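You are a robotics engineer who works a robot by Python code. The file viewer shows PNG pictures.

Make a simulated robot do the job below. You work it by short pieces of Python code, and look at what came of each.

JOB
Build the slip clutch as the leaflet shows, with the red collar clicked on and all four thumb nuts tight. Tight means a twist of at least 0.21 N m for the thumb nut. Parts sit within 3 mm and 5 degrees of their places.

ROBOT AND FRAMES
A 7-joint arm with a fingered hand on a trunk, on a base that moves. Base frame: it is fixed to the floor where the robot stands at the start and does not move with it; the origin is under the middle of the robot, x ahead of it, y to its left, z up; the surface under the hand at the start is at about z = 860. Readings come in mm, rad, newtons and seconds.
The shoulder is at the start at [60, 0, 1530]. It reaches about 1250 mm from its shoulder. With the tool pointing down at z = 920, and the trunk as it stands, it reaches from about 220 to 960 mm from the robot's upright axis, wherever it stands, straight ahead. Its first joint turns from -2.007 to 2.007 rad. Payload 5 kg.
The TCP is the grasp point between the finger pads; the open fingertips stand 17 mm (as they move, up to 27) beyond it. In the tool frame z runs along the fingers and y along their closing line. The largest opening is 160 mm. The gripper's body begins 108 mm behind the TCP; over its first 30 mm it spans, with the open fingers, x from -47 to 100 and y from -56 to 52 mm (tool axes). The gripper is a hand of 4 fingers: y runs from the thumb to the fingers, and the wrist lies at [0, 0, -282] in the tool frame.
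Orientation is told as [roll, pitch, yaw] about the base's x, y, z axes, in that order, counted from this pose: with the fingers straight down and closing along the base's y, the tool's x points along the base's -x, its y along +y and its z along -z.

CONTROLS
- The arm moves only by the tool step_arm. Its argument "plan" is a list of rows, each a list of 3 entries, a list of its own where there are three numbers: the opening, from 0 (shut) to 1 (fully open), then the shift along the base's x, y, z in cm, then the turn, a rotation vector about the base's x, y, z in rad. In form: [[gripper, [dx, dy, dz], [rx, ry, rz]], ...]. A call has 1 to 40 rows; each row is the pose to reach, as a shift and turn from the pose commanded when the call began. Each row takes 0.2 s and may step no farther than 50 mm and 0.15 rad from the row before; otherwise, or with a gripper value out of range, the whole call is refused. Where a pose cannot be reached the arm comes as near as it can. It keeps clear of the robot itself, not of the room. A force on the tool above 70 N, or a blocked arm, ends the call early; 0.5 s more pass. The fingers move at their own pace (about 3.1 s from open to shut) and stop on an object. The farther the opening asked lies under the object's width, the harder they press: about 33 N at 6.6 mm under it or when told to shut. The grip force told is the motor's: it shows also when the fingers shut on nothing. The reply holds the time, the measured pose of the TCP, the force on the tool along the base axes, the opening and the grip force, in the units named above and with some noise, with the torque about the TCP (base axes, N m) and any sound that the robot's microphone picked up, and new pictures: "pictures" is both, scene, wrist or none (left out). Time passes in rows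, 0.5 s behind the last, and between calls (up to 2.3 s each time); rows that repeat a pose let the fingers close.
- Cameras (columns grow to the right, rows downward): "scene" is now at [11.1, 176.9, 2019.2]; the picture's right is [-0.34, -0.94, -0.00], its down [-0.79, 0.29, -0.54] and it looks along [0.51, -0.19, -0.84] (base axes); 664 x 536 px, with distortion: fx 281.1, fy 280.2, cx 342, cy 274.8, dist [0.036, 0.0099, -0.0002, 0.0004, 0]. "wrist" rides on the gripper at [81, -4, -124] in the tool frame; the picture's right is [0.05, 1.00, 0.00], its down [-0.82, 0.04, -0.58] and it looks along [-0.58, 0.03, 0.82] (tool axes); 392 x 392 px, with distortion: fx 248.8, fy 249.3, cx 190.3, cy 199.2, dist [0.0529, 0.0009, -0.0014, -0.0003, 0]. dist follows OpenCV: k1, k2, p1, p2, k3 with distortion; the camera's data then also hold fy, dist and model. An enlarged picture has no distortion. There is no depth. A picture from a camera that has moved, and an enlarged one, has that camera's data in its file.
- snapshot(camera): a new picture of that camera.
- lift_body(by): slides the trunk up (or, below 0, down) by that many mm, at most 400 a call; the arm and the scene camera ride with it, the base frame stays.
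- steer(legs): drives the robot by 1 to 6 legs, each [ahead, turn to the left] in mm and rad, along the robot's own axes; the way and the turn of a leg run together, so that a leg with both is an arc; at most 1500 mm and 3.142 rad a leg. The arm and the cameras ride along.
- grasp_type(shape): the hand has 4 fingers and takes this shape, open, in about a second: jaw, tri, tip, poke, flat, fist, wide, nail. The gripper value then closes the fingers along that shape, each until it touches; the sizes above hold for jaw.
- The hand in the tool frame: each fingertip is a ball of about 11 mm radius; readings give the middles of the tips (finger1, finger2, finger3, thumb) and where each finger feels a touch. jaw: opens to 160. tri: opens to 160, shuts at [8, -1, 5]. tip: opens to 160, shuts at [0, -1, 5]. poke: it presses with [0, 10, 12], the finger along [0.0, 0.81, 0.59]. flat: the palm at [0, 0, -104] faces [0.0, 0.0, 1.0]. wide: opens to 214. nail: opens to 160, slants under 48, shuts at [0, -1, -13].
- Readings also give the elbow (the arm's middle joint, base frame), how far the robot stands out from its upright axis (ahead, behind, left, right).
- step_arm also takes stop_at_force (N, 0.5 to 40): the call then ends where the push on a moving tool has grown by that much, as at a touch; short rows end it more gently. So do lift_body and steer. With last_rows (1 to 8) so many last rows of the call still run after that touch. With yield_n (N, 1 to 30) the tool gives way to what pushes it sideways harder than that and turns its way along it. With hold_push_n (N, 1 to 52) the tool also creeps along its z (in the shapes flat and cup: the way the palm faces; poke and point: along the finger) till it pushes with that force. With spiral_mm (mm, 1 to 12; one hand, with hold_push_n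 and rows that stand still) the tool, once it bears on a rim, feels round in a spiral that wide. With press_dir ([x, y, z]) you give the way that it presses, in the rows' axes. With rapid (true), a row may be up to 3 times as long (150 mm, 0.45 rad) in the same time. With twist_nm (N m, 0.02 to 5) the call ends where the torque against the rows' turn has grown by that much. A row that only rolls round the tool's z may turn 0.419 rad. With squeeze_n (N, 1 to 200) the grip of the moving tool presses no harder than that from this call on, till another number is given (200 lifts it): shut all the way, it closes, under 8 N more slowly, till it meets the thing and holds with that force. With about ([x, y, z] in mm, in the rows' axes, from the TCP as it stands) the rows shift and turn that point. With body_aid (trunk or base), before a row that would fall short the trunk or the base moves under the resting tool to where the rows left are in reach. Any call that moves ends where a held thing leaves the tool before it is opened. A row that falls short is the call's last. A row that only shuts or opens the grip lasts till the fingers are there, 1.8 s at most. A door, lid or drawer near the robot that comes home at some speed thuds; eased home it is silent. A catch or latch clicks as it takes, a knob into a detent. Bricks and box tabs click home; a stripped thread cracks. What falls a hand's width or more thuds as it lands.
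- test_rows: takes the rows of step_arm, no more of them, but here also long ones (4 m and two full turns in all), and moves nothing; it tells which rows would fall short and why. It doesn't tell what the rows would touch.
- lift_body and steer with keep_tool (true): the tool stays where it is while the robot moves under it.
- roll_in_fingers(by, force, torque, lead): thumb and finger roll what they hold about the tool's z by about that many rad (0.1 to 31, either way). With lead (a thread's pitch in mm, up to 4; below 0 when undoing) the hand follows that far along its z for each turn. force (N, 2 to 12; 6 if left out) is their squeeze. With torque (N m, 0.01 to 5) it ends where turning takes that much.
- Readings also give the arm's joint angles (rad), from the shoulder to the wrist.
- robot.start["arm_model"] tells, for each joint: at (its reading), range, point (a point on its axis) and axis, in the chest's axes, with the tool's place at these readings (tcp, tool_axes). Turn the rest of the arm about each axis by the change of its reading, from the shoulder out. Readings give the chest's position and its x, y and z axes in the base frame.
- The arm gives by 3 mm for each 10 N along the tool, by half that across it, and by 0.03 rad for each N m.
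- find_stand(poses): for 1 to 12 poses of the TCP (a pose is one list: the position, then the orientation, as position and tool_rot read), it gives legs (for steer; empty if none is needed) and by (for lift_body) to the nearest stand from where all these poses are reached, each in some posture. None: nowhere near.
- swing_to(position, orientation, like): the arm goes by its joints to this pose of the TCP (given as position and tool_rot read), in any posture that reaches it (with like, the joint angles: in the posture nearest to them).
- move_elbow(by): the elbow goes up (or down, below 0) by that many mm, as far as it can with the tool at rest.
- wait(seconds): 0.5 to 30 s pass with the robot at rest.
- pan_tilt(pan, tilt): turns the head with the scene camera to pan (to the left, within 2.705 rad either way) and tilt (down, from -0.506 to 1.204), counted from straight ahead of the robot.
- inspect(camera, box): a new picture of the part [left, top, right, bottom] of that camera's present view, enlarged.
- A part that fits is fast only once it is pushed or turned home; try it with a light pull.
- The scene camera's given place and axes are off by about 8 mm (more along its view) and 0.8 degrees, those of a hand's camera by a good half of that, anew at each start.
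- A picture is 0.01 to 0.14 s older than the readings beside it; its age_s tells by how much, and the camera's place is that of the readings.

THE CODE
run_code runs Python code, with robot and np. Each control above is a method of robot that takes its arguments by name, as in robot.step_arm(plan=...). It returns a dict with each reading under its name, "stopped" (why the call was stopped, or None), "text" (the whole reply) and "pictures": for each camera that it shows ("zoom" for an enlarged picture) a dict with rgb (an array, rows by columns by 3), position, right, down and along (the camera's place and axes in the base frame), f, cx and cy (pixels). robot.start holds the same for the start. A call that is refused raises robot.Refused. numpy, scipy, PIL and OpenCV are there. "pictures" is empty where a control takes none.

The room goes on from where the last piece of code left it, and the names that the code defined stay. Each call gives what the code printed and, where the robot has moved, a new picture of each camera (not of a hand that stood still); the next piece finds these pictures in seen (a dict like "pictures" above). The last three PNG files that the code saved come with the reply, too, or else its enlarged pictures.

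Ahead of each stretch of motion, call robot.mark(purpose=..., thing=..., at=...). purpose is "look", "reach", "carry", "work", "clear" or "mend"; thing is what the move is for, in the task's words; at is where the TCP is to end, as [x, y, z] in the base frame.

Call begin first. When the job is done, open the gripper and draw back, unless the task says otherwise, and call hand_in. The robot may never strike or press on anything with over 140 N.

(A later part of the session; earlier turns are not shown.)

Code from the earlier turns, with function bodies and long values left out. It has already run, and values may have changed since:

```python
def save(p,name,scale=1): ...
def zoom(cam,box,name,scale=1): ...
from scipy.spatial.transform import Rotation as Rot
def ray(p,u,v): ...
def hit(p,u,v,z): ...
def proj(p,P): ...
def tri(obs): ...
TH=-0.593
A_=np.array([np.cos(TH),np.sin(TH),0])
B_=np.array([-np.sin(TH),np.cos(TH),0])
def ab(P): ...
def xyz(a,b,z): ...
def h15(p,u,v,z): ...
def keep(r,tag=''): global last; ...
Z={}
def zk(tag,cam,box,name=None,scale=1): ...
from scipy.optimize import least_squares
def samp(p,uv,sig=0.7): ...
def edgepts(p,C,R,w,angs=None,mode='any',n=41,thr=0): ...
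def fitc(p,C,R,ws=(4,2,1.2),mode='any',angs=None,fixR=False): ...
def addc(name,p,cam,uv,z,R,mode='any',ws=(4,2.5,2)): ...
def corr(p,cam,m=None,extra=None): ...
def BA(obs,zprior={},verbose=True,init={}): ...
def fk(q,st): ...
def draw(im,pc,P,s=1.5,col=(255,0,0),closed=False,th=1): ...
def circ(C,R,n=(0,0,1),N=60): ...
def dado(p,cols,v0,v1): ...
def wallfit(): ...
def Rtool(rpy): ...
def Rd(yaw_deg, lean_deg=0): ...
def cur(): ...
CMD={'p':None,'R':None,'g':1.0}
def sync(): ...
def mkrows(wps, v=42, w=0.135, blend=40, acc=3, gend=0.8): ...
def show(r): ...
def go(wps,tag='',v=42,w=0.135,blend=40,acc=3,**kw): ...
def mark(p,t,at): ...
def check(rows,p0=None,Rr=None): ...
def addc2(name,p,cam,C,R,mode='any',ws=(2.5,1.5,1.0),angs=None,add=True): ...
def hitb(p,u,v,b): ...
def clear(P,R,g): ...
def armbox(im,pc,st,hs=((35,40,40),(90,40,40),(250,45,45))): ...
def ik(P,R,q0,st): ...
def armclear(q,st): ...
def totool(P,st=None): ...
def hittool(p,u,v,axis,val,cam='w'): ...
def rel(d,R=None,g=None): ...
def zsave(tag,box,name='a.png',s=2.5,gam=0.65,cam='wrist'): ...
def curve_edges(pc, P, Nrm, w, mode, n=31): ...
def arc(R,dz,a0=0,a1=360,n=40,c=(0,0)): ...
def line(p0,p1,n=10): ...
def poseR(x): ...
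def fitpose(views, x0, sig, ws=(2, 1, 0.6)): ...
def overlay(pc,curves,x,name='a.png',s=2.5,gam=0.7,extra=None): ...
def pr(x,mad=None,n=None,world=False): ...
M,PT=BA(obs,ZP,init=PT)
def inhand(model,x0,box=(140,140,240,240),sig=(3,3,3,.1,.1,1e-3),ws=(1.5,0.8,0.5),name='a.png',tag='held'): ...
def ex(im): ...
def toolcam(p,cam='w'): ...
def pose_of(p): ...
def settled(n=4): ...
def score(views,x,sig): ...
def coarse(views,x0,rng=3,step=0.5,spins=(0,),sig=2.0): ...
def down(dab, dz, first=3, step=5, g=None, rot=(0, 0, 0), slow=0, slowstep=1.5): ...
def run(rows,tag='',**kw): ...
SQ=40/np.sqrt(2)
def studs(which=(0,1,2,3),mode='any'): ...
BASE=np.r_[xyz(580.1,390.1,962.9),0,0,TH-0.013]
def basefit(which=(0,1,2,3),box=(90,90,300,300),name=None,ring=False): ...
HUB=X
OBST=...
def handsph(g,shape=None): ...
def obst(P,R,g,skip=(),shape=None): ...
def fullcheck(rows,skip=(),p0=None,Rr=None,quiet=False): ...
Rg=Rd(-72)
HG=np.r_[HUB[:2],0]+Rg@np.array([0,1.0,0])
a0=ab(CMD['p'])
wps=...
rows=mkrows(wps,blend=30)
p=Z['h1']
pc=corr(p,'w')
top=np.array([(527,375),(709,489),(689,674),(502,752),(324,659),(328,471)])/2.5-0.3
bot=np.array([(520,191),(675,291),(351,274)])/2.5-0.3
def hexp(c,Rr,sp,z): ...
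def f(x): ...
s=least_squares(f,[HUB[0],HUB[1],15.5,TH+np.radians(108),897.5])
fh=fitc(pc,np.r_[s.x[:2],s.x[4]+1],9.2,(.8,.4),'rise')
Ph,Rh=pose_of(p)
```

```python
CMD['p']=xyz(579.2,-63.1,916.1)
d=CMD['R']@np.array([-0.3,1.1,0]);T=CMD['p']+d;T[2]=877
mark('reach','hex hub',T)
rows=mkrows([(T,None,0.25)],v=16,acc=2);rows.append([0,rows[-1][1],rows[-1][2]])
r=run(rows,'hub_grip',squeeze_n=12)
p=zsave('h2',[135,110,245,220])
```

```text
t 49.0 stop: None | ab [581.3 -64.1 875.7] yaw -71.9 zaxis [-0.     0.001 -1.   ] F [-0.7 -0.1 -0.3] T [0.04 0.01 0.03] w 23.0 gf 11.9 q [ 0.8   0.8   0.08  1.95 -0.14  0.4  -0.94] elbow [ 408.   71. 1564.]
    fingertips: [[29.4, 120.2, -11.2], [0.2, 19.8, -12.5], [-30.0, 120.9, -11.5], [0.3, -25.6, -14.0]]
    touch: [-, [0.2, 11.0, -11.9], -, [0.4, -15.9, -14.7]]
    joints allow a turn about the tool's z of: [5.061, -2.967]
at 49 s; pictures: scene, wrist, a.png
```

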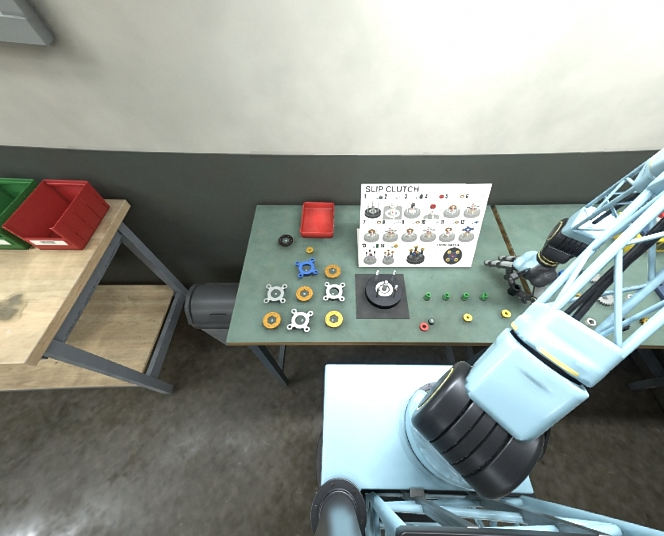

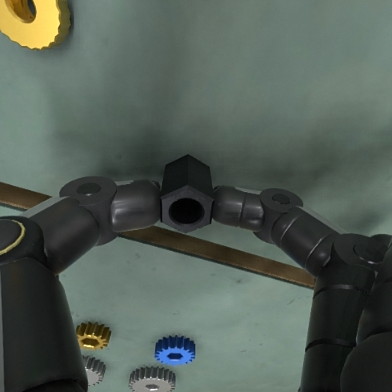

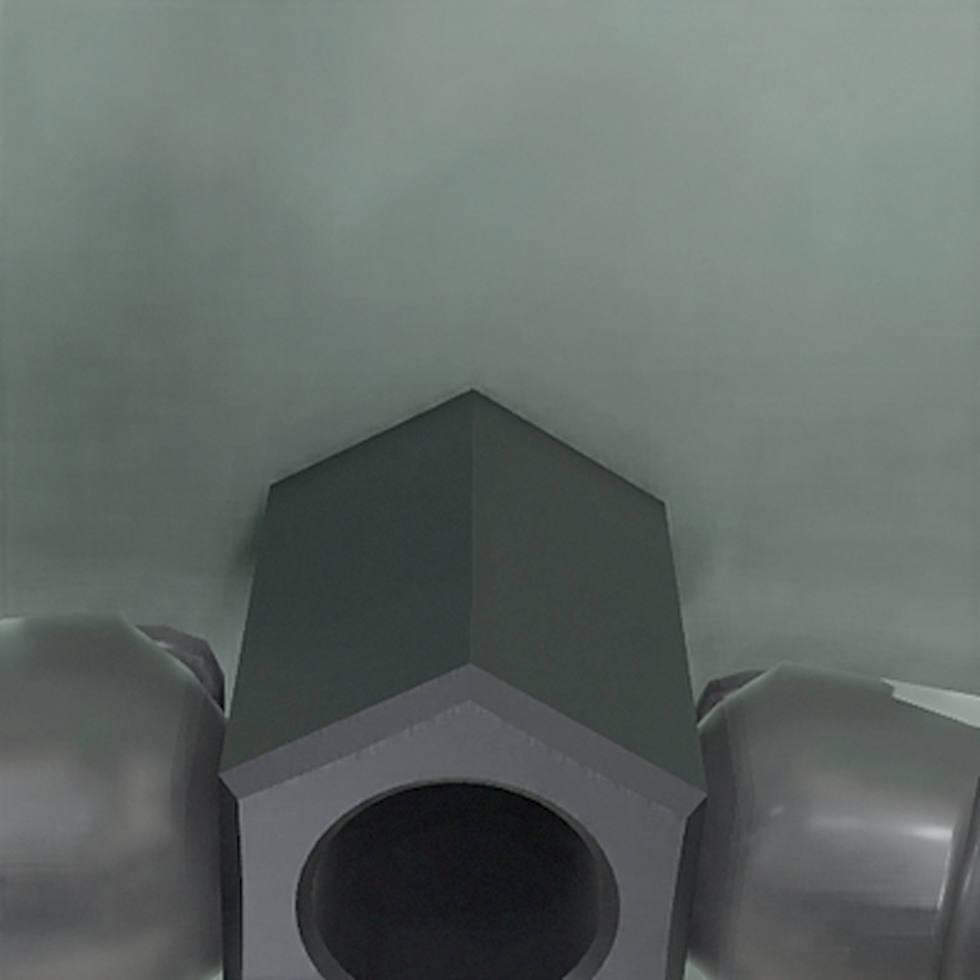

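```python
AX=BASE[:2].copy()
Rg=Rd(-0.7);T=np.r_[AX,0]-Rg@np.array([0,-2.3,0]);T[2]=962
a0=ab(CMD['p'])
wps=[(xyz(a0[0],a0[1],925),None,0),(xyz(570,170,1008),Rd(-22),0),(np.r_[T[:2],1010],Rg,0),(T,Rg,0)]
rows=mkrows(wps,blend=30,v=38);OBST.pop('hub');fullcheck(rows)
mark('carry','hex hub',T);r=run(rows,'hub_carry')
p=zsave('h3',[130,125,250,245])
def hexcurves(Rr,z,edges,mode='any',n=8):
    V=hexp((0,0),Rr,0,z);return [(*line(V[i],V[(i+1)%6],n),mode) for i in edges]
HUBM=hexcurves(15.72,0,(0,2,3,5))+hexcurves(15.72,36,(0,5))+[(*arc(9.3,-1,n=36),'any')]
tc=toolcam(p);x=coarse([(tc,HUBM)],[0,-2.3,-21,0,0,0],rng=2.5);x,mad,n=fitpose([(tc,HUBM)],x,[3,3,3,.1,.1,.1],(.8,.5,.3));pr(x,mad,n);overlay(tc,HUBM,x)
XH=x
xb,(Ph,Rh)=basefit((2,3),ring=True,name='b.png')
bot=Ph+Rh@(XH[:3]+poseR(XH)@[0,0,37]);print('hub bottom',ab(bot),'off',ab(bot-xb[:3]),'axis',ab(Rh@poseR(XH)[:,2]))
```

```text
rows 17 nearest part 19 st1 (row 16) leaflet/wall/table [ 29. 307.  15.]
t 52.8 stop: None | ab [580.8 394.3 960.1] yaw -0.6 zaxis [-0.006  0.002 -1.   ] F [-0.1  0.9 -1.6] T [-0.01  0.03 -0.03] w 21.5 gf 11.7 q [ 0.18  0.51  0.34  2.37 -0.5   0.34 -0.98] elbow [ 414.  309. 1666.]
    fingertips: [[30.5, 95.7, 3.8], [0.2, 19.8, -12.5], [-29.7, 95.3, 3.8], [0.2, -24.6, -14.2]]
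    touch: [-, [0.1, 12.4, -12.1], -, [-0.2, -15.5, -14.0]]
    joints allow a turn about the tool's z of: [5.585, -2.618]
c [  1.17  -2.6  -20.73] tilt [ 0.4 -1.3] spin 0.1 mad 0.035 71
c [580.57 390.11 963.7 ] tilt [ 0. -0.] spin -0.7 mad 0.05 62
hub bottom [580.939 390.656 944.93 ] off [  0.365   0.549 -18.774] axis [ 0.017 -0.006 -1.   ]
at 53 s; pictures: scene, wrist, a.png, b.png
```

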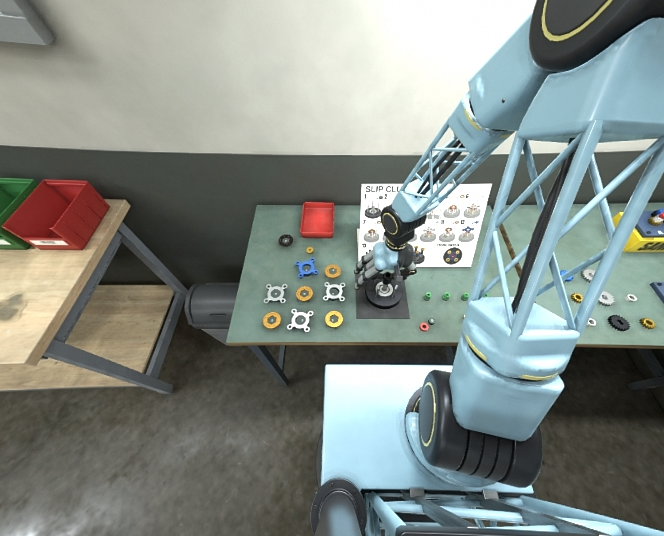

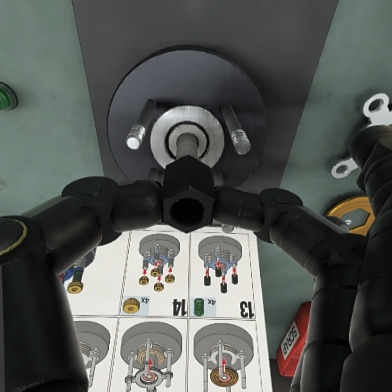

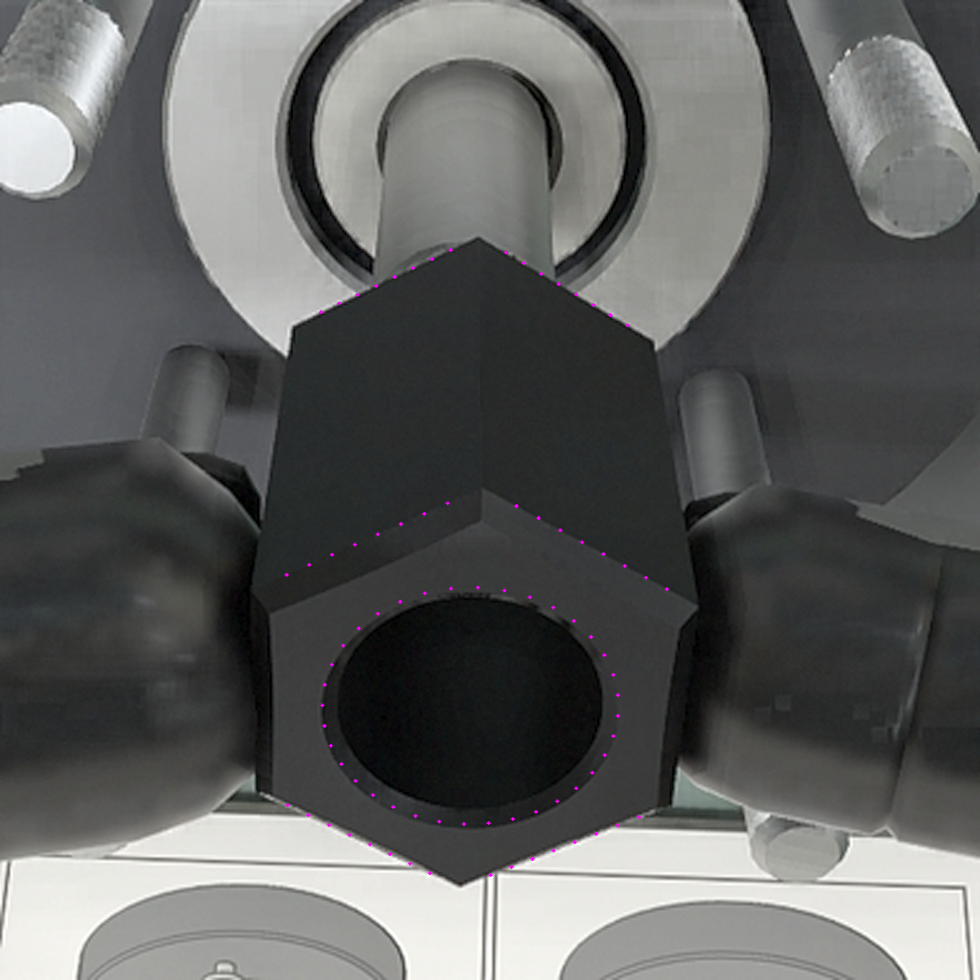

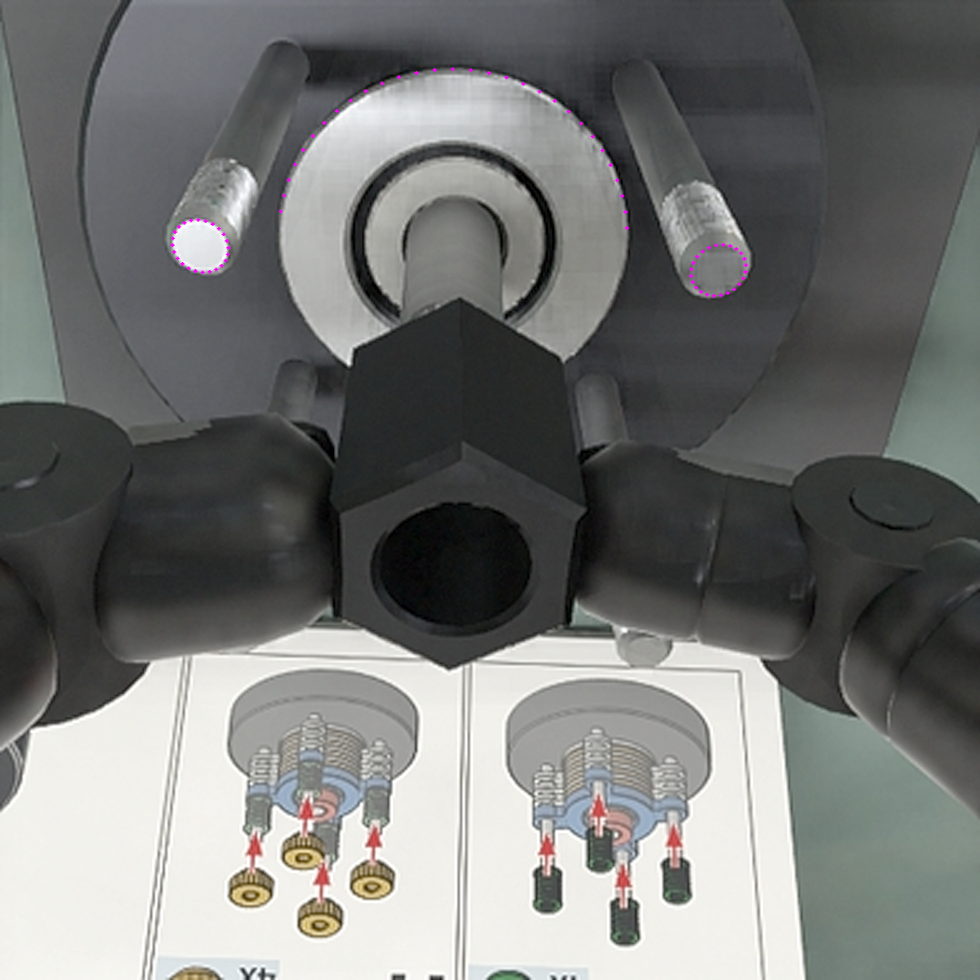

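```python
mark('carry','hex hub',CMD['p']-[0,0,53])
r=run(down((-0.3,-0.6),57,first=2,step=4,slow=8,slowstep=2),'hub_down',stop_at_force=6)
p=zsave('h4',[130,125,250,245])
```

```text
t 57.1 stop: stopped in row 17: the force on the tool changed by as much as was asked; the commanded pose now lies on the row's line, as far along as the tool got | ab [580.9 392.7 906. ] yaw -0.7 zaxis [-0.006  0.002 -1.   ] F [2.6 1.2 1.3] T [-0.01  0.04  0.01] w 21.7 gf 11.8 q [ 0.07  0.62  0.2   2.36 -0.58  0.21 -0.91] elbow [ 465.  334. 1629.]
    fingertips: [[30.5, 95.7, 3.8], [0.2, 19.8, -12.5], [-29.7, 95.3, 3.8], [0.7, -25.1, -14.8]]
    touch: [-, [-0.1, 12.4, -12.1], -, [0.8, -15.5, -14.6]]
    joints allow a turn about the tool's z of: [5.76, -2.793]
    stopped in row 17: the force on the tool changed by as much as was asked; the commanded pose now lies on the row's line, as far along as the tool got
at 57 s; pictures: scene, wrist, a.png
```

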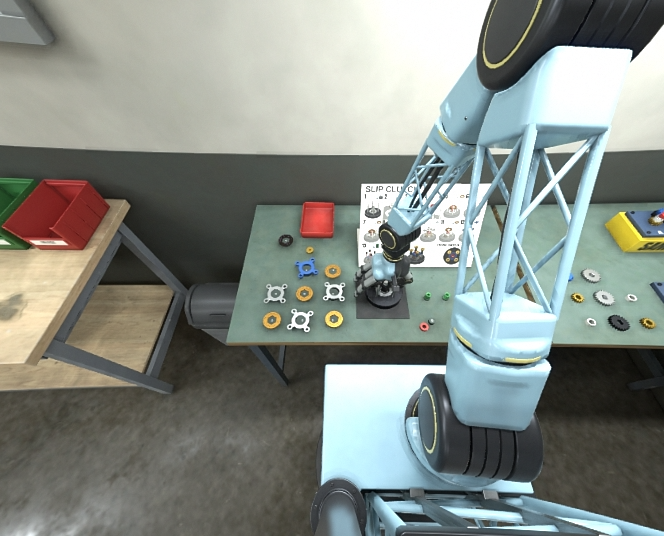

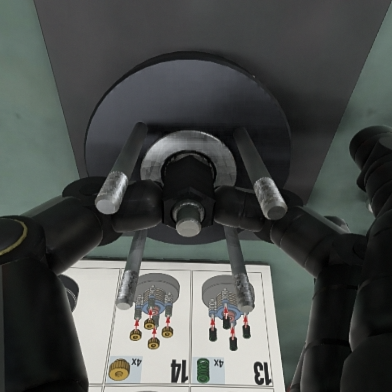

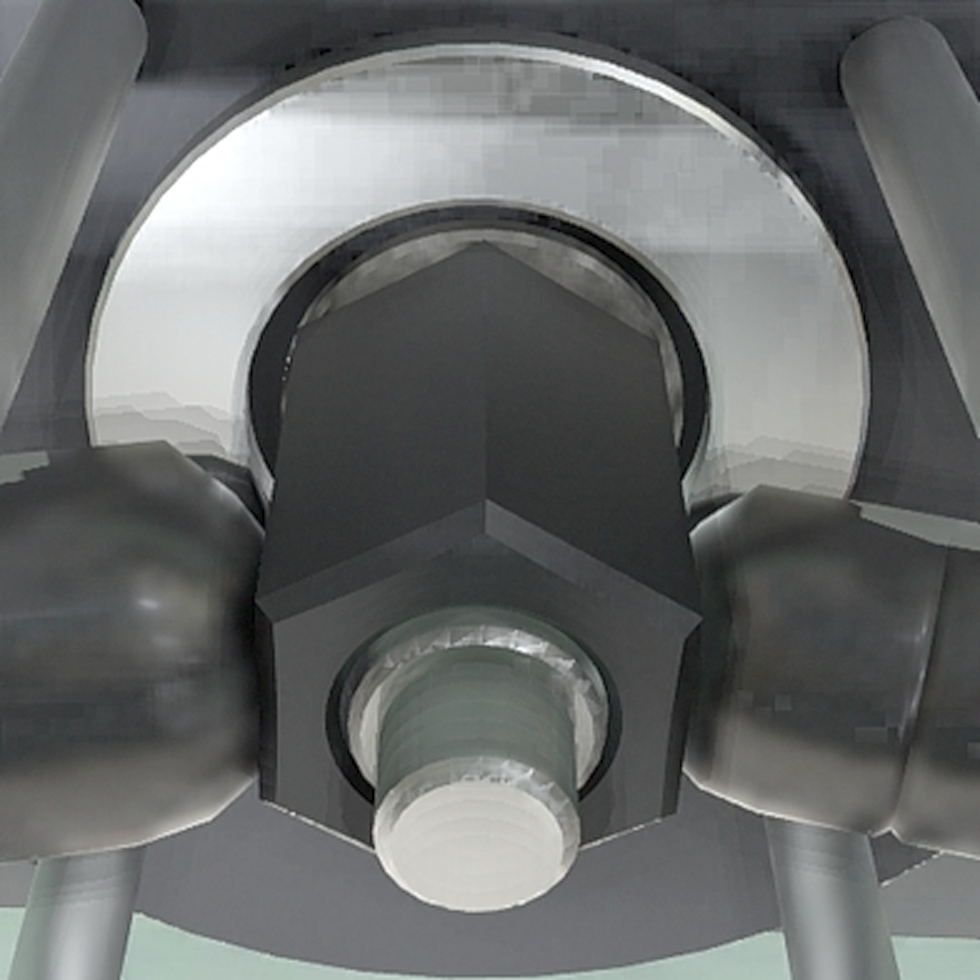

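```python
OBST['hubin']=(580.1,390.1,16,930)
COL=xyz(447.5,268.3,870)
Rg=Rd(102);CG=COL+Rg@np.array([0,1.5,0])
for g in(0.25,0.17): print(obst(np.r_[CG[:2],860],Rg,g,('collar',)))
a0=ab(CMD['p'])
wps=[(xyz(a0[0],a0[1],1000),None,0.25),(xyz(480,300,985),Rd(70),0.25),(np.r_[CG[:2],930],Rg,0.25),(np.r_[CG[:2],892],Rg,0.25)]
g0=CMD['g'];CMD['g']=0.25;rows=mkrows(wps,blend=22);CMD['g']=g0
fullcheck(rows,('base','shaft','hubin'));t=robot.test_rows(plan=rows);print(t['text'])
q=np.array(last['joint angles'])
for row in rows:
    q=ik(CMD['p']+np.array(row[1])*10,Rot.from_rotvec(row[2]).as_matrix()@CMD['R'],q,last)
print(q.round(2))
```

```text
(12.857043611069827, 'puckW')
(10.324866699650137, 'puckW')
rows 18 nearest part 11 st1 (row 0) leaflet/wall/table [ 90. 388.  18.]
would fall short: row 11, 12, 13, 14, 15, 16, 17, 18 (row 11: joint 4 at its end (1 is at the shoulder); short by 7.0 mm and 0.052 rad; the last pose is in reach with the trunk moved by 100.0 mm; with body_aid the robot looks for a place from which the rows are in reach)
fingertips at the last pose, as now bent (base frame): [[419.0, -19.0, 887.0], [500.0, -20.0, 903.0], [442.0, 36.0, 887.0], [542.0, -37.0, 906.0]]
[ 0.64  0.65  0.41  2.64 -1.97  0.27 -1.69]
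at 57 s; pictures: scene, wrist
```

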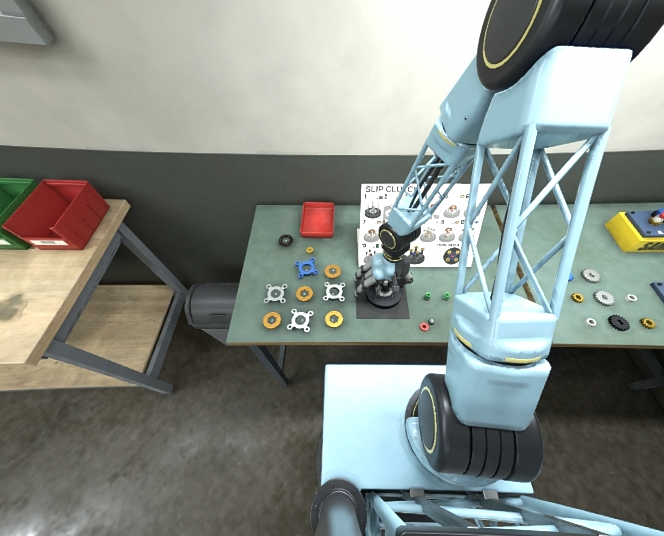

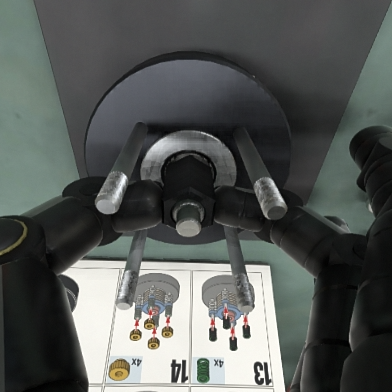

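```python
mark('clear','hex hub',CMD['p']+[0,0,160])
r=run([[0.25,[0,0,0],[0,0,0]]],'hub_open')
r=keep(robot.lift_body(by=160),'lift2');show(r);print(r['chest position'])
def resync():
    P2,R2=pose_of(robot.snapshot(camera='wrist')['pictures']['wrist']);CMD['p']=(np.array(last['position'])+P2)/2;CMD['R']=Rot.from_matrix(np.array([R2,Rtool(last['tool_rot'])])).mean().as_matrix()
resync()
wps=[(xyz(500,320,1000),Rd(60),0.25),(np.r_[CG[:2],935],Rg,0.25),(np.r_[CG[:2],892],Rg,0.25)]
rows=mkrows(wps,blend=25);ok=fullcheck(rows);t=robot.test_rows(plan=rows);print(t['text'])
if ok>8 and t['text'].startswith('every'):
    mark('reach','red collar',wps[-1][0]);r=run(rows,'col_pre');p=zsave('c1',[145,115,245,215])
```

```text
t 59.4 stop: None | ab [581.2 393.  906.3] yaw -0.7 zaxis [-0.006  0.    -1.   ] F [-0.5  0.2 -0.7] T [-0.02  0.01  0.  ] w 40.7 gf 0.1 q [ 0.07  0.62  0.2   2.36 -0.58  0.22 -0.91] elbow [ 465.  334. 1629.]
    mean force: [0.06, 0.19, 0.24]
    fingertips: [[29.6, 123.9, -13.9], [-0.3, 30.0, -12.4], [-29.6, 121.2, -10.4], [0.6, -32.8, -13.8]]
    joints allow a turn about the tool's z of: [5.585, -2.793]
t 61.9 stop: None | ab [ 581.3  393.1 1065.5] yaw -0.7 zaxis [-0.004  0.002 -1.   ] F [ 0.5 -0.4  0.4] T [0.   0.01 0.  ] w 40.7 gf 0.1 q [ 0.07  0.62  0.21  2.36 -0.58  0.22 -0.9 ] elbow [ 460.  330. 1793.]
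    fingertips: [[29.9, 123.7, -14.3], [-0.3, 30.0, -12.4], [-29.8, 124.7, -15.6], [0.6, -32.8, -13.8]]
[262.8, 244.7, 1406.0]
rows 16 nearest part 26 collar (row 15) leaflet/wall/table [163. 390.  18.]
every row is in reach
fingertips at the last pose, as now bent (base frame): [[393.0, -9.0, 907.0], [490.0, -16.0, 904.0], [415.0, 47.0, 907.0], [550.0, -40.0, 906.0]]
t 65.6 stop: None | ab [445.7 268.6 891.2] yaw 101.6 zaxis [ 0.     0.003 -1.   ] F [-0.2  0.7 -0.1] T [-0.01  0.04  0.03] w 40.7 gf 0.0 q [-0.44  1.26 -0.59  2.49 -0.88 -0.76 -2.4 ] elbow [ 591.  530. 1528.]
    fingertips: [[29.9, 123.7, -14.3], [-0.3, 30.0, -12.4], [-29.8, 124.7, -15.6], [0.6, -32.8, -13.8]]
    joints allow a turn about the tool's z of: [6.283, -1.047]
at 66 s; pictures: scene, wrist, a.png
```

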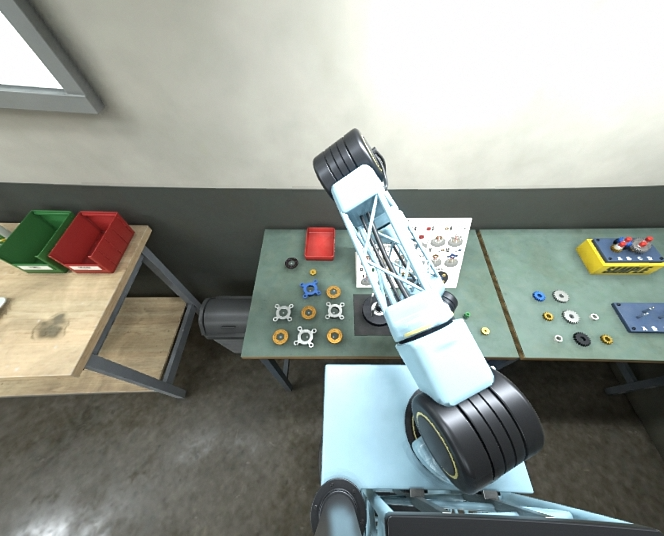

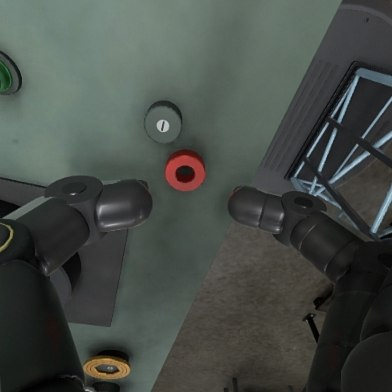

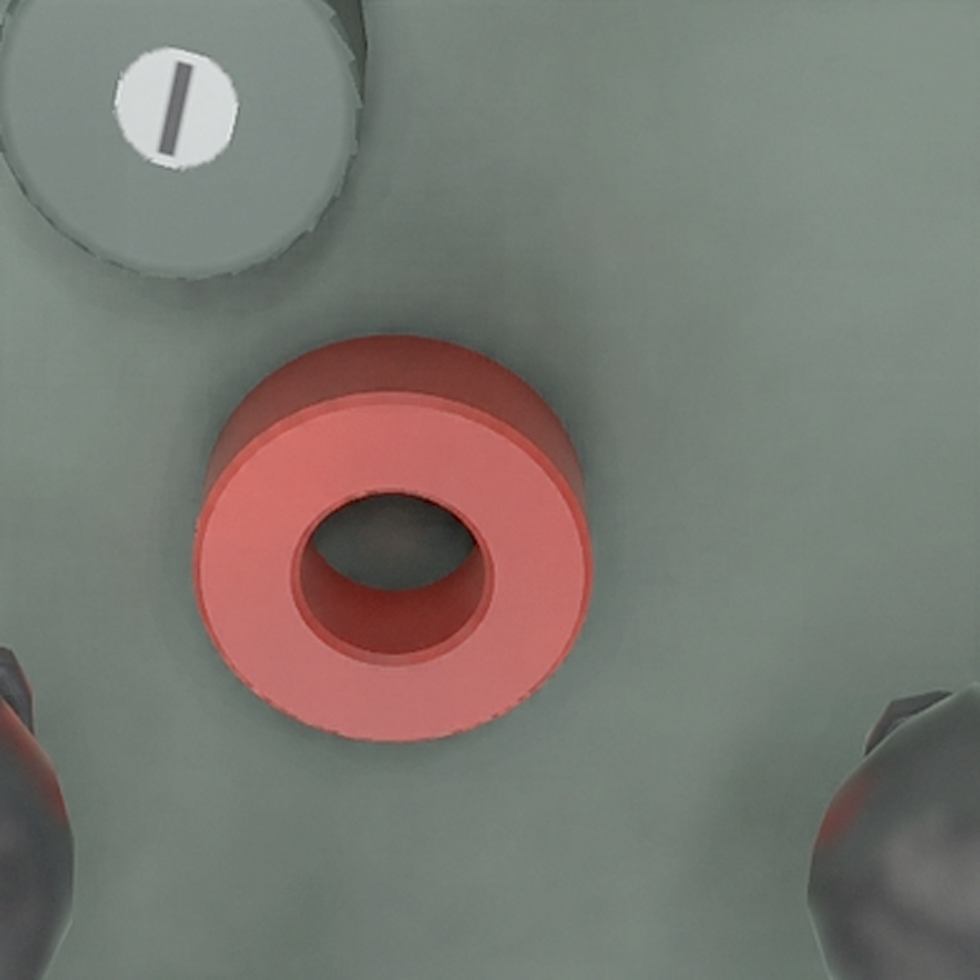

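```python
p=Z['c1'];pc=corr(p,'w');Ph,Rh=pose_of(p)
xa=np.arctan2(Rh[1,0],Rh[0,0]);RED=(1,-0.5,-0.5)
fb=fitc(pc,hit(pc,393/2.5,500/2.5,860.5),12.9,(2,1,.5),RED,xa+np.radians(np.linspace(-70,70,30)));print('bottom',ab(fb['C']),fb['R'],fb['mad'])
ft=fitc(pc,hit(pc,393/2.5,565/2.5,869),12.9,(1.5,.6),RED,xa+np.radians(np.linspace(90,270,30)));print('top',ab(ft['C']),ft['R'],ft['mad'])
o=pc['position'];d=ft['C']-o;t=((fb['C'][:2]-o[:2])@d[:2])/(d[:2]@d[:2]);print('top edge at',ab(o+t*d),ft['R']*t)
def COLM(h,R=13): return [(*arc(R,h,-70,70,24),RED),(*arc(R,0,105,255,24),RED),(*arc(6.1,h,125,235,16),(-1,.5,.5)),(*arc(6.1,0,-60,60,16),(-1,.5,.5))]
tc=toolcam(p);x0=np.r_[Rh.T@(o+t*d-Ph),0,0,0]
for h in(8,9,9.5,10):
    x,mad,n=fitpose([(tc,COLM(h))],x0,[3,3,3,1e-3,1e-3,1e-3],(.8,.5,.3));print(h,end=' ');pr(x,mad,n)
overlay(tc,COLM(9),x);print(ab(Ph))
addc2('scW',seen['wrist'],'w',PT['scW'],3.6,'fall',(2,1));
```

```text
bottom [449.059 268.622 860.5  ] 13.494728135085833 0.01648434405873278
top [449.054 268.77  869.   ] 13.540201332287904 0.021201191697484134
top edge at [449.085 268.628 869.255] 13.516344325476396
8 c [ 2.11 -4.48 16.21] tilt [0. 0.] spin -0.0 mad 0.049 72
9 c [ 1.2  -4.49 17.49] tilt [-0. -0.] spin 0.0 mad 0.038 80
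9.5 c [ 0.63 -4.46 18.39] tilt [ 0. -0.] spin -0.0 mad 0.064 67
10 c [-0.05 -4.4  19.39] tilt [ 0. -0.] spin -0.0 mad 0.086 60
[444.95  266.427 891.309]
scW w [469.48 239.37 872.95] R 3.52 mad 0.07 n 72
at 66 s; pictures: a.png
```

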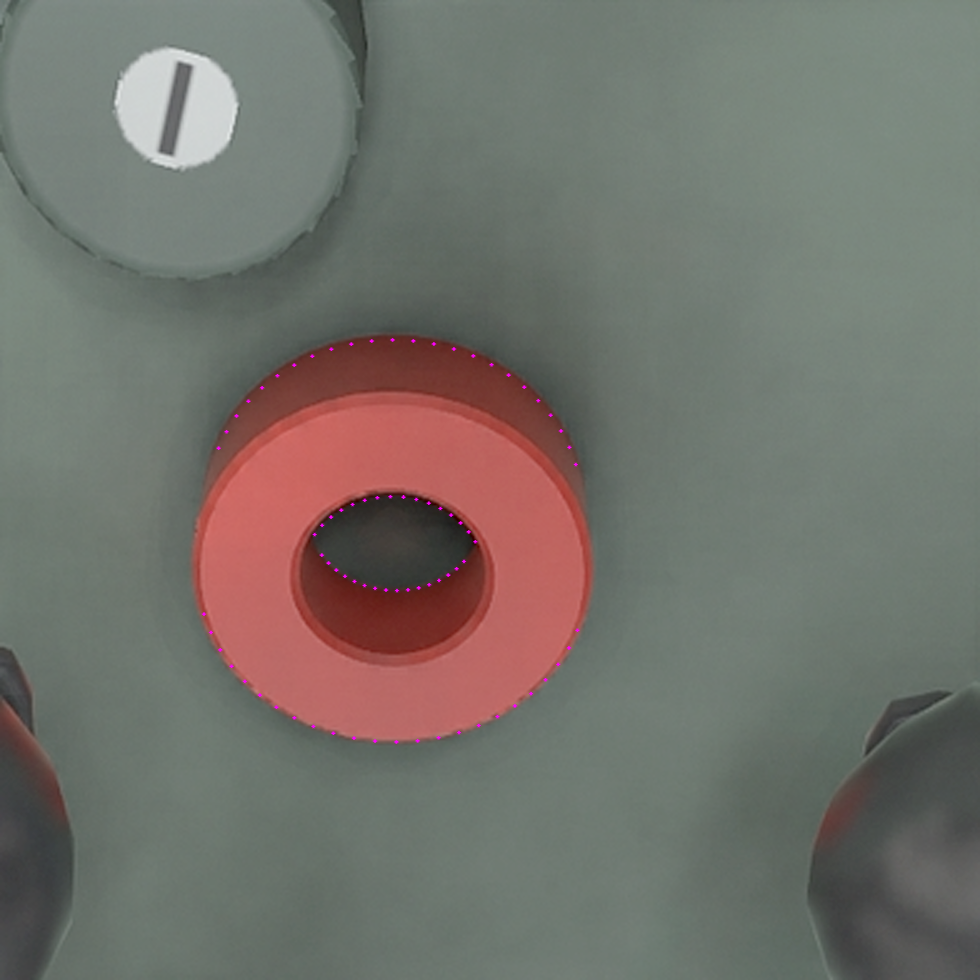

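```python
def COLM(h=8.8,R=13.5,r=6.3): return [(*arc(R,h,-60,60,24),RED),(*arc(R,0,125,235,24),RED)]
CMD['p']=xyz(445.3,267.5,891.25)
d=ab(CMD['R']@np.array([-1.3,-2.5,0]))
mark('reach','red collar',xyz(448,268,859))
rows=down(d[:2],35,first=5,step=5,slow=8,slowstep=2,g=0.23)
r=run(rows,'col_down',stop_at_force=3)
p=zsave('c2',[145,140,245,240])
```

```text
t 68.6 stop: stopped in row 10: the force on the tool changed by as much as was asked; the commanded pose now lies on the row's line, as far along as the tool got | ab [448.5 268.9 857.7] yaw 101.6 zaxis [ 0.001  0.002 -1.   ] F [ 0.5 -0.5  0.7] T [0.02 0.01 0.  ] w 36.7 gf 0.0 q [-0.44  1.33 -0.56  2.44 -0.83 -0.78 -2.4 ] elbow [ 603.  529. 1491.]
    fingertips: [[30.0, 121.6, -13.1], [-0.1, 29.2, -11.6], [-29.8, 124.7, -15.6], [-0.7, -30.8, -13.8]]
    touch: [-, [2.0, 21.6, -1.4], -, -]
    joints allow a turn about the tool's z of: [6.283, -1.047]
    stopped in row 10: the force on the tool changed by as much as was asked; the commanded pose now lies on the row's line, as far along as the tool got
at 69 s; pictures: scene, wrist, a.png
```

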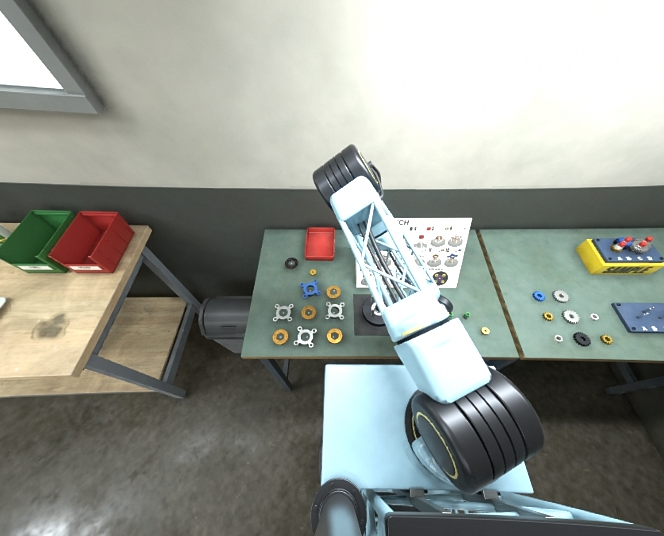

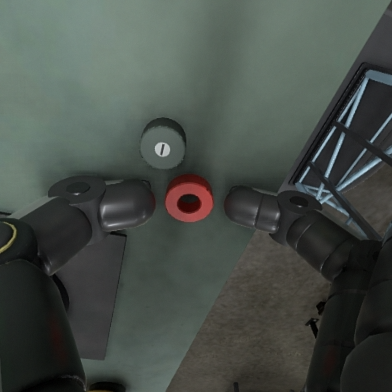

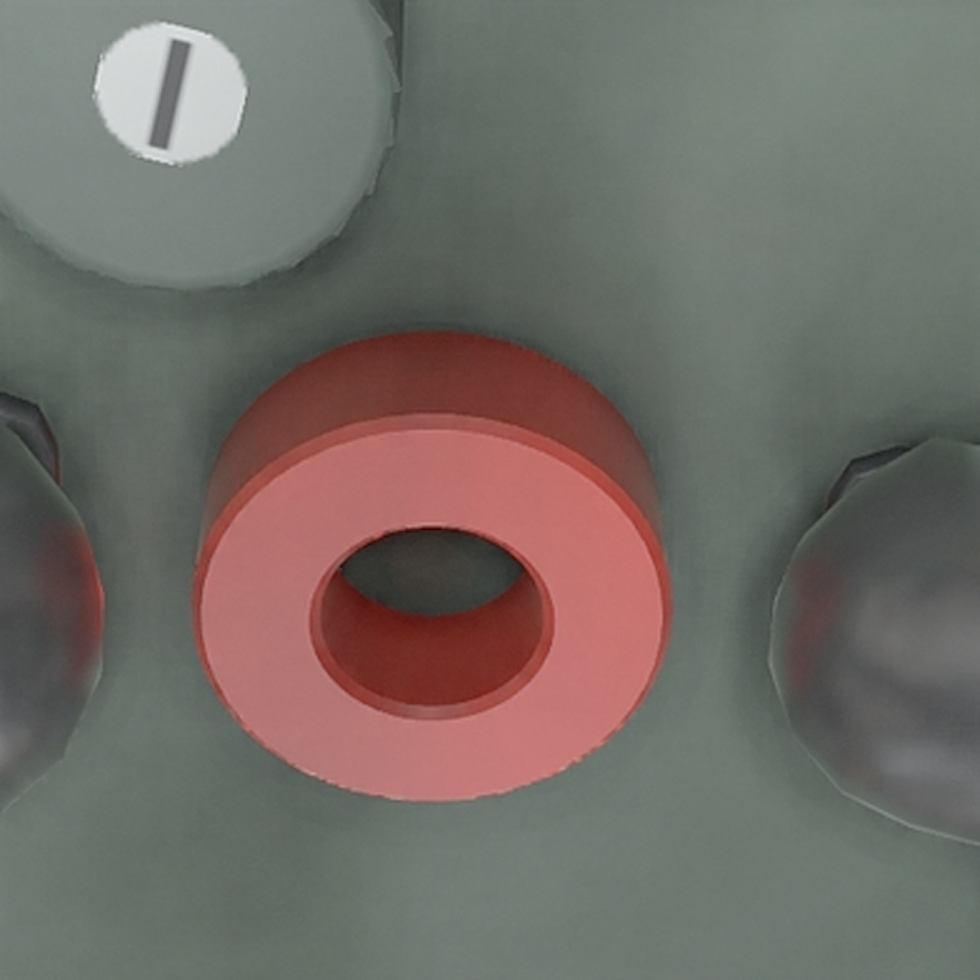

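```python
r=run([[0,[0,0,0],[0,0,0]]],'col_shut',squeeze_n=10,hold_push_n=2)
mark('carry','red collar',CMD['p']+[0,0,30])
r=run([[0,[0,0,z],[0,0,0]] for z in(0.6,1.4,2.2,3.0)],'col_lift')
p=zsave('c3',[145,150,235,240]);tc=toolcam(p)
x=coarse([(tc,COLM())],[0,-2,-10.5,0,0,0],rng=2.5);x,mad,n=fitpose([(tc,COLM())],x,[3,3,3,.1,.1,1e-3],(1,.5,.3));pr(x,mad,n);overlay(tc,COLM(),x);XC=x
```

```text
t 70.5 stop: None | ab [449.3 269.  857.6] yaw 101.5 zaxis [ 0.002  0.002 -1.   ] F [0.6 0.2 3. ] T [ 0.03 -0.03 -0.04] w 20.5 gf 10.0 q [-0.44  1.33 -0.56  2.44 -0.83 -0.78 -2.4 ] elbow [ 600.  533. 1490.]
    fingertips: [[30.8, 108.5, -1.1], [-0.2, 18.1, -13.5], [-29.9, 101.8, 2.3], [-0.2, -24.8, -15.5]]
    touch: [-, [2.2, 12.2, -9.0], -, [-2.4, -15.0, -11.3]]
    joints allow a turn about the tool's z of: [6.283, -1.047]
t 71.7 stop: None | ab [446.8 268.  886.7] yaw 101.7 zaxis [ 0.003  0.003 -1.   ] F [-0.1  0.8  0.5] T [ 0.03 -0.01  0.  ] w 19.5 gf 10.3 q [-0.44  1.27 -0.59  2.48 -0.88 -0.76 -2.4 ] elbow [ 592.  531. 1524.]
    fingertips: [[30.8, 108.5, -1.1], [-0.2, 18.1, -13.5], [-29.4, 100.1, 3.3], [0.1, -25.5, -13.8]]
    touch: [-, [1.5, 10.9, -11.3], -, [-2.5, -14.2, -10.1]]
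    joints allow a turn about the tool's z of: [6.283, -1.047]
c [ -0.36  -3.3  -11.44] tilt [-1.8  0.5] spin -0.0 mad 0.015 48
at 72 s; pictures: scene, wrist, a.png
```

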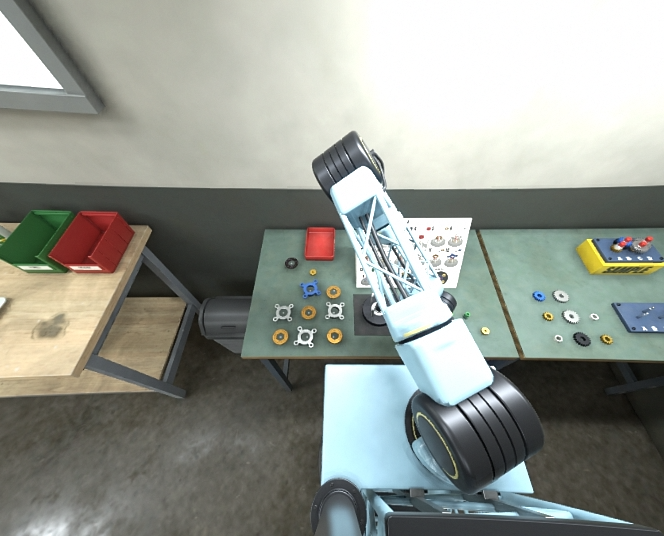

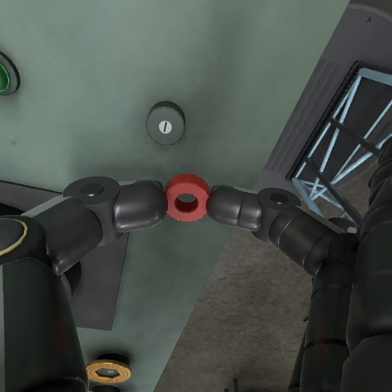

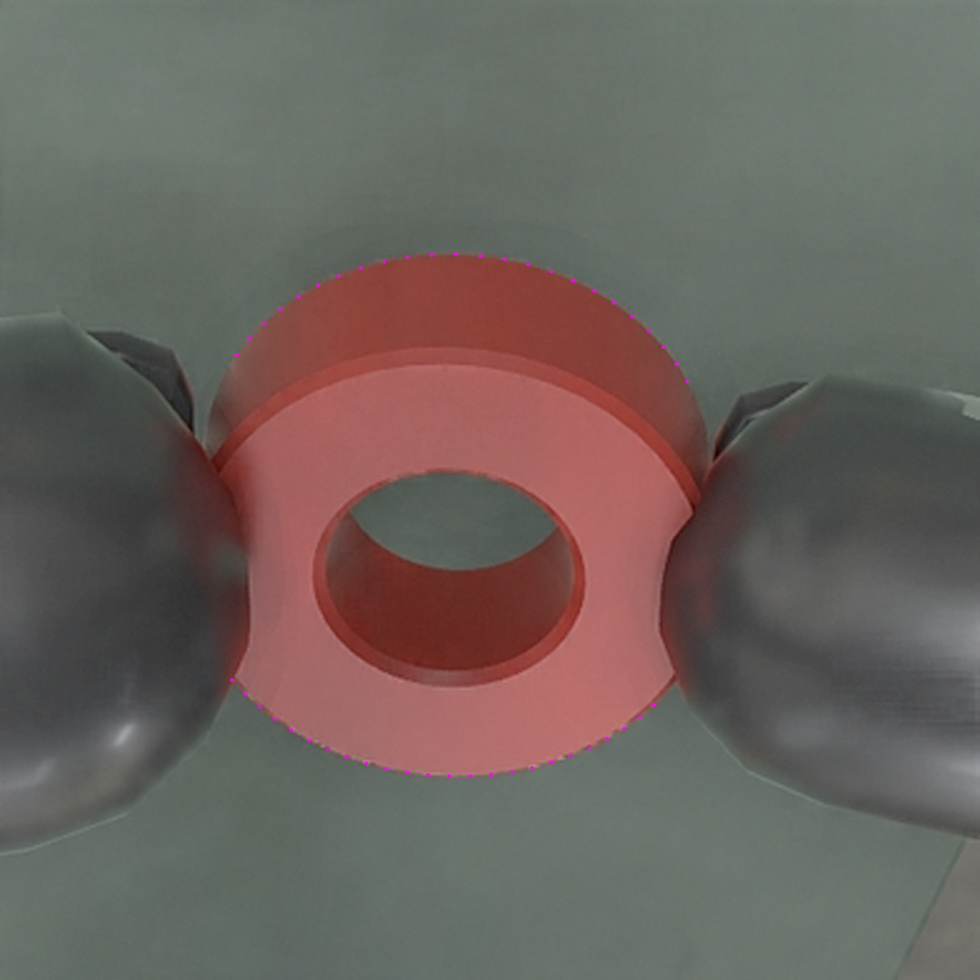

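```python
OBST.pop('collar');resync()
Rg=Rd(89.3);T=np.r_[AX,0]-Rg@np.array([XC[0],XC[1],0]);T[2]=943
a0=ab(CMD['p'])
wps=[(xyz(500,315,985),Rd(96),0),(np.r_[T[:2],995],Rg,0),(T,Rg,0)]
rows=mkrows(wps,blend=22,v=30);ok=fullcheck(rows,('shaft',));t=robot.test_rows(plan=rows);print(t['text'])
def align(model,X,zb,which=(0,1,2,3),box=(140,140,240,240),sig=(2,2,2,.05,.05,1e-3),ring=False,cs=True,bbox=(80,80,310,310)):
    p=zk('held','wrist',box);tc=toolcam(p)
    x=coarse([(tc,model)],X,rng=1.5) if cs else X
    x,mad,n=fitpose([(tc,model)],x,sig,(.8,.5,.3));pr(x,mad,n);overlay(tc,model,x)
    xb,(Ph,Rh)=basefit(which,box=bbox,ring=ring,name='b.png')
    bot=Ph+Rh@(x[:3]+poseR(x)@[0,0,zb]);off=ab(bot-xb[:3]);Rw=Rh@poseR(x)
    spin=np.degrees(np.arctan2(Rw[1,0],Rw[0,0])-xb[5])
    print('bottom off',off[:2].round(2),'z %.1f'%(off[2]+BASE[2]),'axis',ab(Rw[:,2]).round(3),'spin vs base %.2f'%spin);return x,off,ab(Rw[:,2]),spin
if ok>6 and t['text'].startswith('every'):
    mark('carry','red collar',T);r=run(rows,'col_carry')
```

```text
rows 11 nearest part 12 st1 (row 10) leaflet/wall/table [101. 385.  22.]
every row is in reach
fingertips at the last pose, as now bent (base frame): [[591.0, 37.0, 944.0], [682.0, 12.0, 954.0], [632.0, 82.0, 939.0], [718.0, -13.0, 956.0]]
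t 73.5 stop: stopped in row 7: the held thing left the tool; the commanded pose is now the measured one | ab [507.2 322.9 983.3] yaw 95.5 zaxis [ 0.001 -0.002 -1.   ] F [-0.4 -0.6  0.1] T [ 0.    0.01 -0.03] w 1.3 gf 0.0 q [-0.45  0.89 -0.52  2.48 -1.19 -0.43 -1.99] elbow [ 524.  508. 1688.]
    fingertips: [[29.9, 120.7, -10.0], [-0.9, 9.1, -11.4], [-30.7, 123.7, -14.4], [-0.3, -15.9, -13.2]]
    joints allow a turn about the tool's z of: [6.283, -1.222]
    stopped in row 7: the held thing left the tool; the commanded pose is now the measured one
at 74 s; pictures: scene, wrist
```

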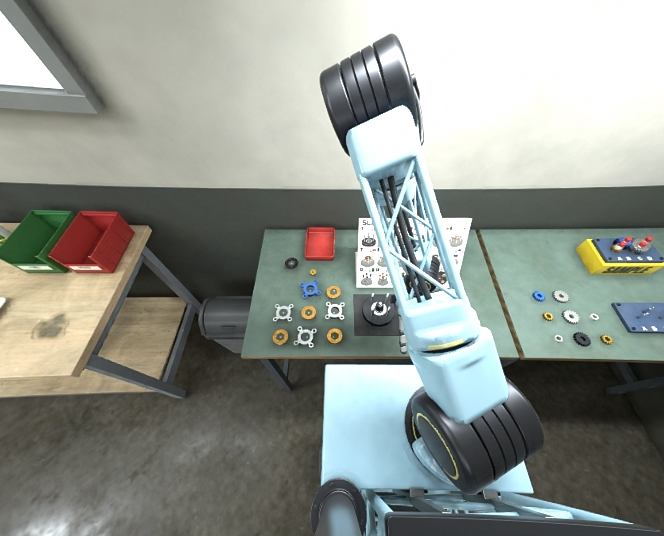

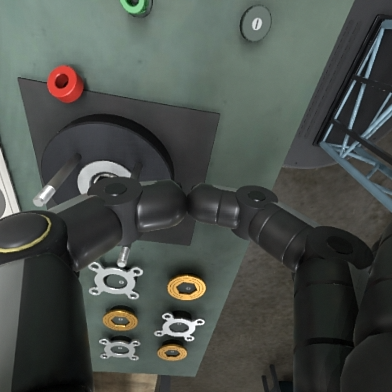

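```python
r=robot.snapshot(camera='wrist');W=r['pictures']['wrist'];save(W,'a.png',2)
r=robot.snapshot(camera='scene');print(last['text'])
p=zsave('c4',[15,35,115,135],'b.png',gam=0.8)
```

```text
time_s: 73.5
position: [601.0, -15.7, 983.3]
tool_rot: [-0.001, 0.002, 1.074]
wrist_force: [-0.7, -0.3, 0.1]
wrist_torque: [0.01, 0.01, -0.03]
grip_width: 1.3
gripper_force: 0.0
shape: nail
fingertips: [[29.9, 120.7, -10.0], [-0.9, 9.1, -11.4], [-30.7, 123.7, -14.4], [-0.3, -15.9, -13.2]]
joint angles: [-0.454, 0.894, -0.517, 2.484, -1.189, -0.426, -1.99]
elbow: [718.3, 128.0, 1688.3]
joints allow a turn about the tool's z of: [6.283, -1.222]
trunk travel left (down, up): [-762.0, 228.0]
robot x, y, heading: [267.1, 245.7, -0.61]
stands out: [524.0, 310.0, 350.0, 350.0]
chest position: [262.8, 244.6, 1406.1]
chest axes: [[0.8197, -0.5728, 0.0001], [0.5728, 0.8197, 0.0], [-0.0001, 0.0, 1.0]]
head pan, tilt: [0.0, 0.997]
stopped in row 7: the held thing left the tool; the commanded pose is now the measured one
at 74 s; pictures: a.png, b.png
```

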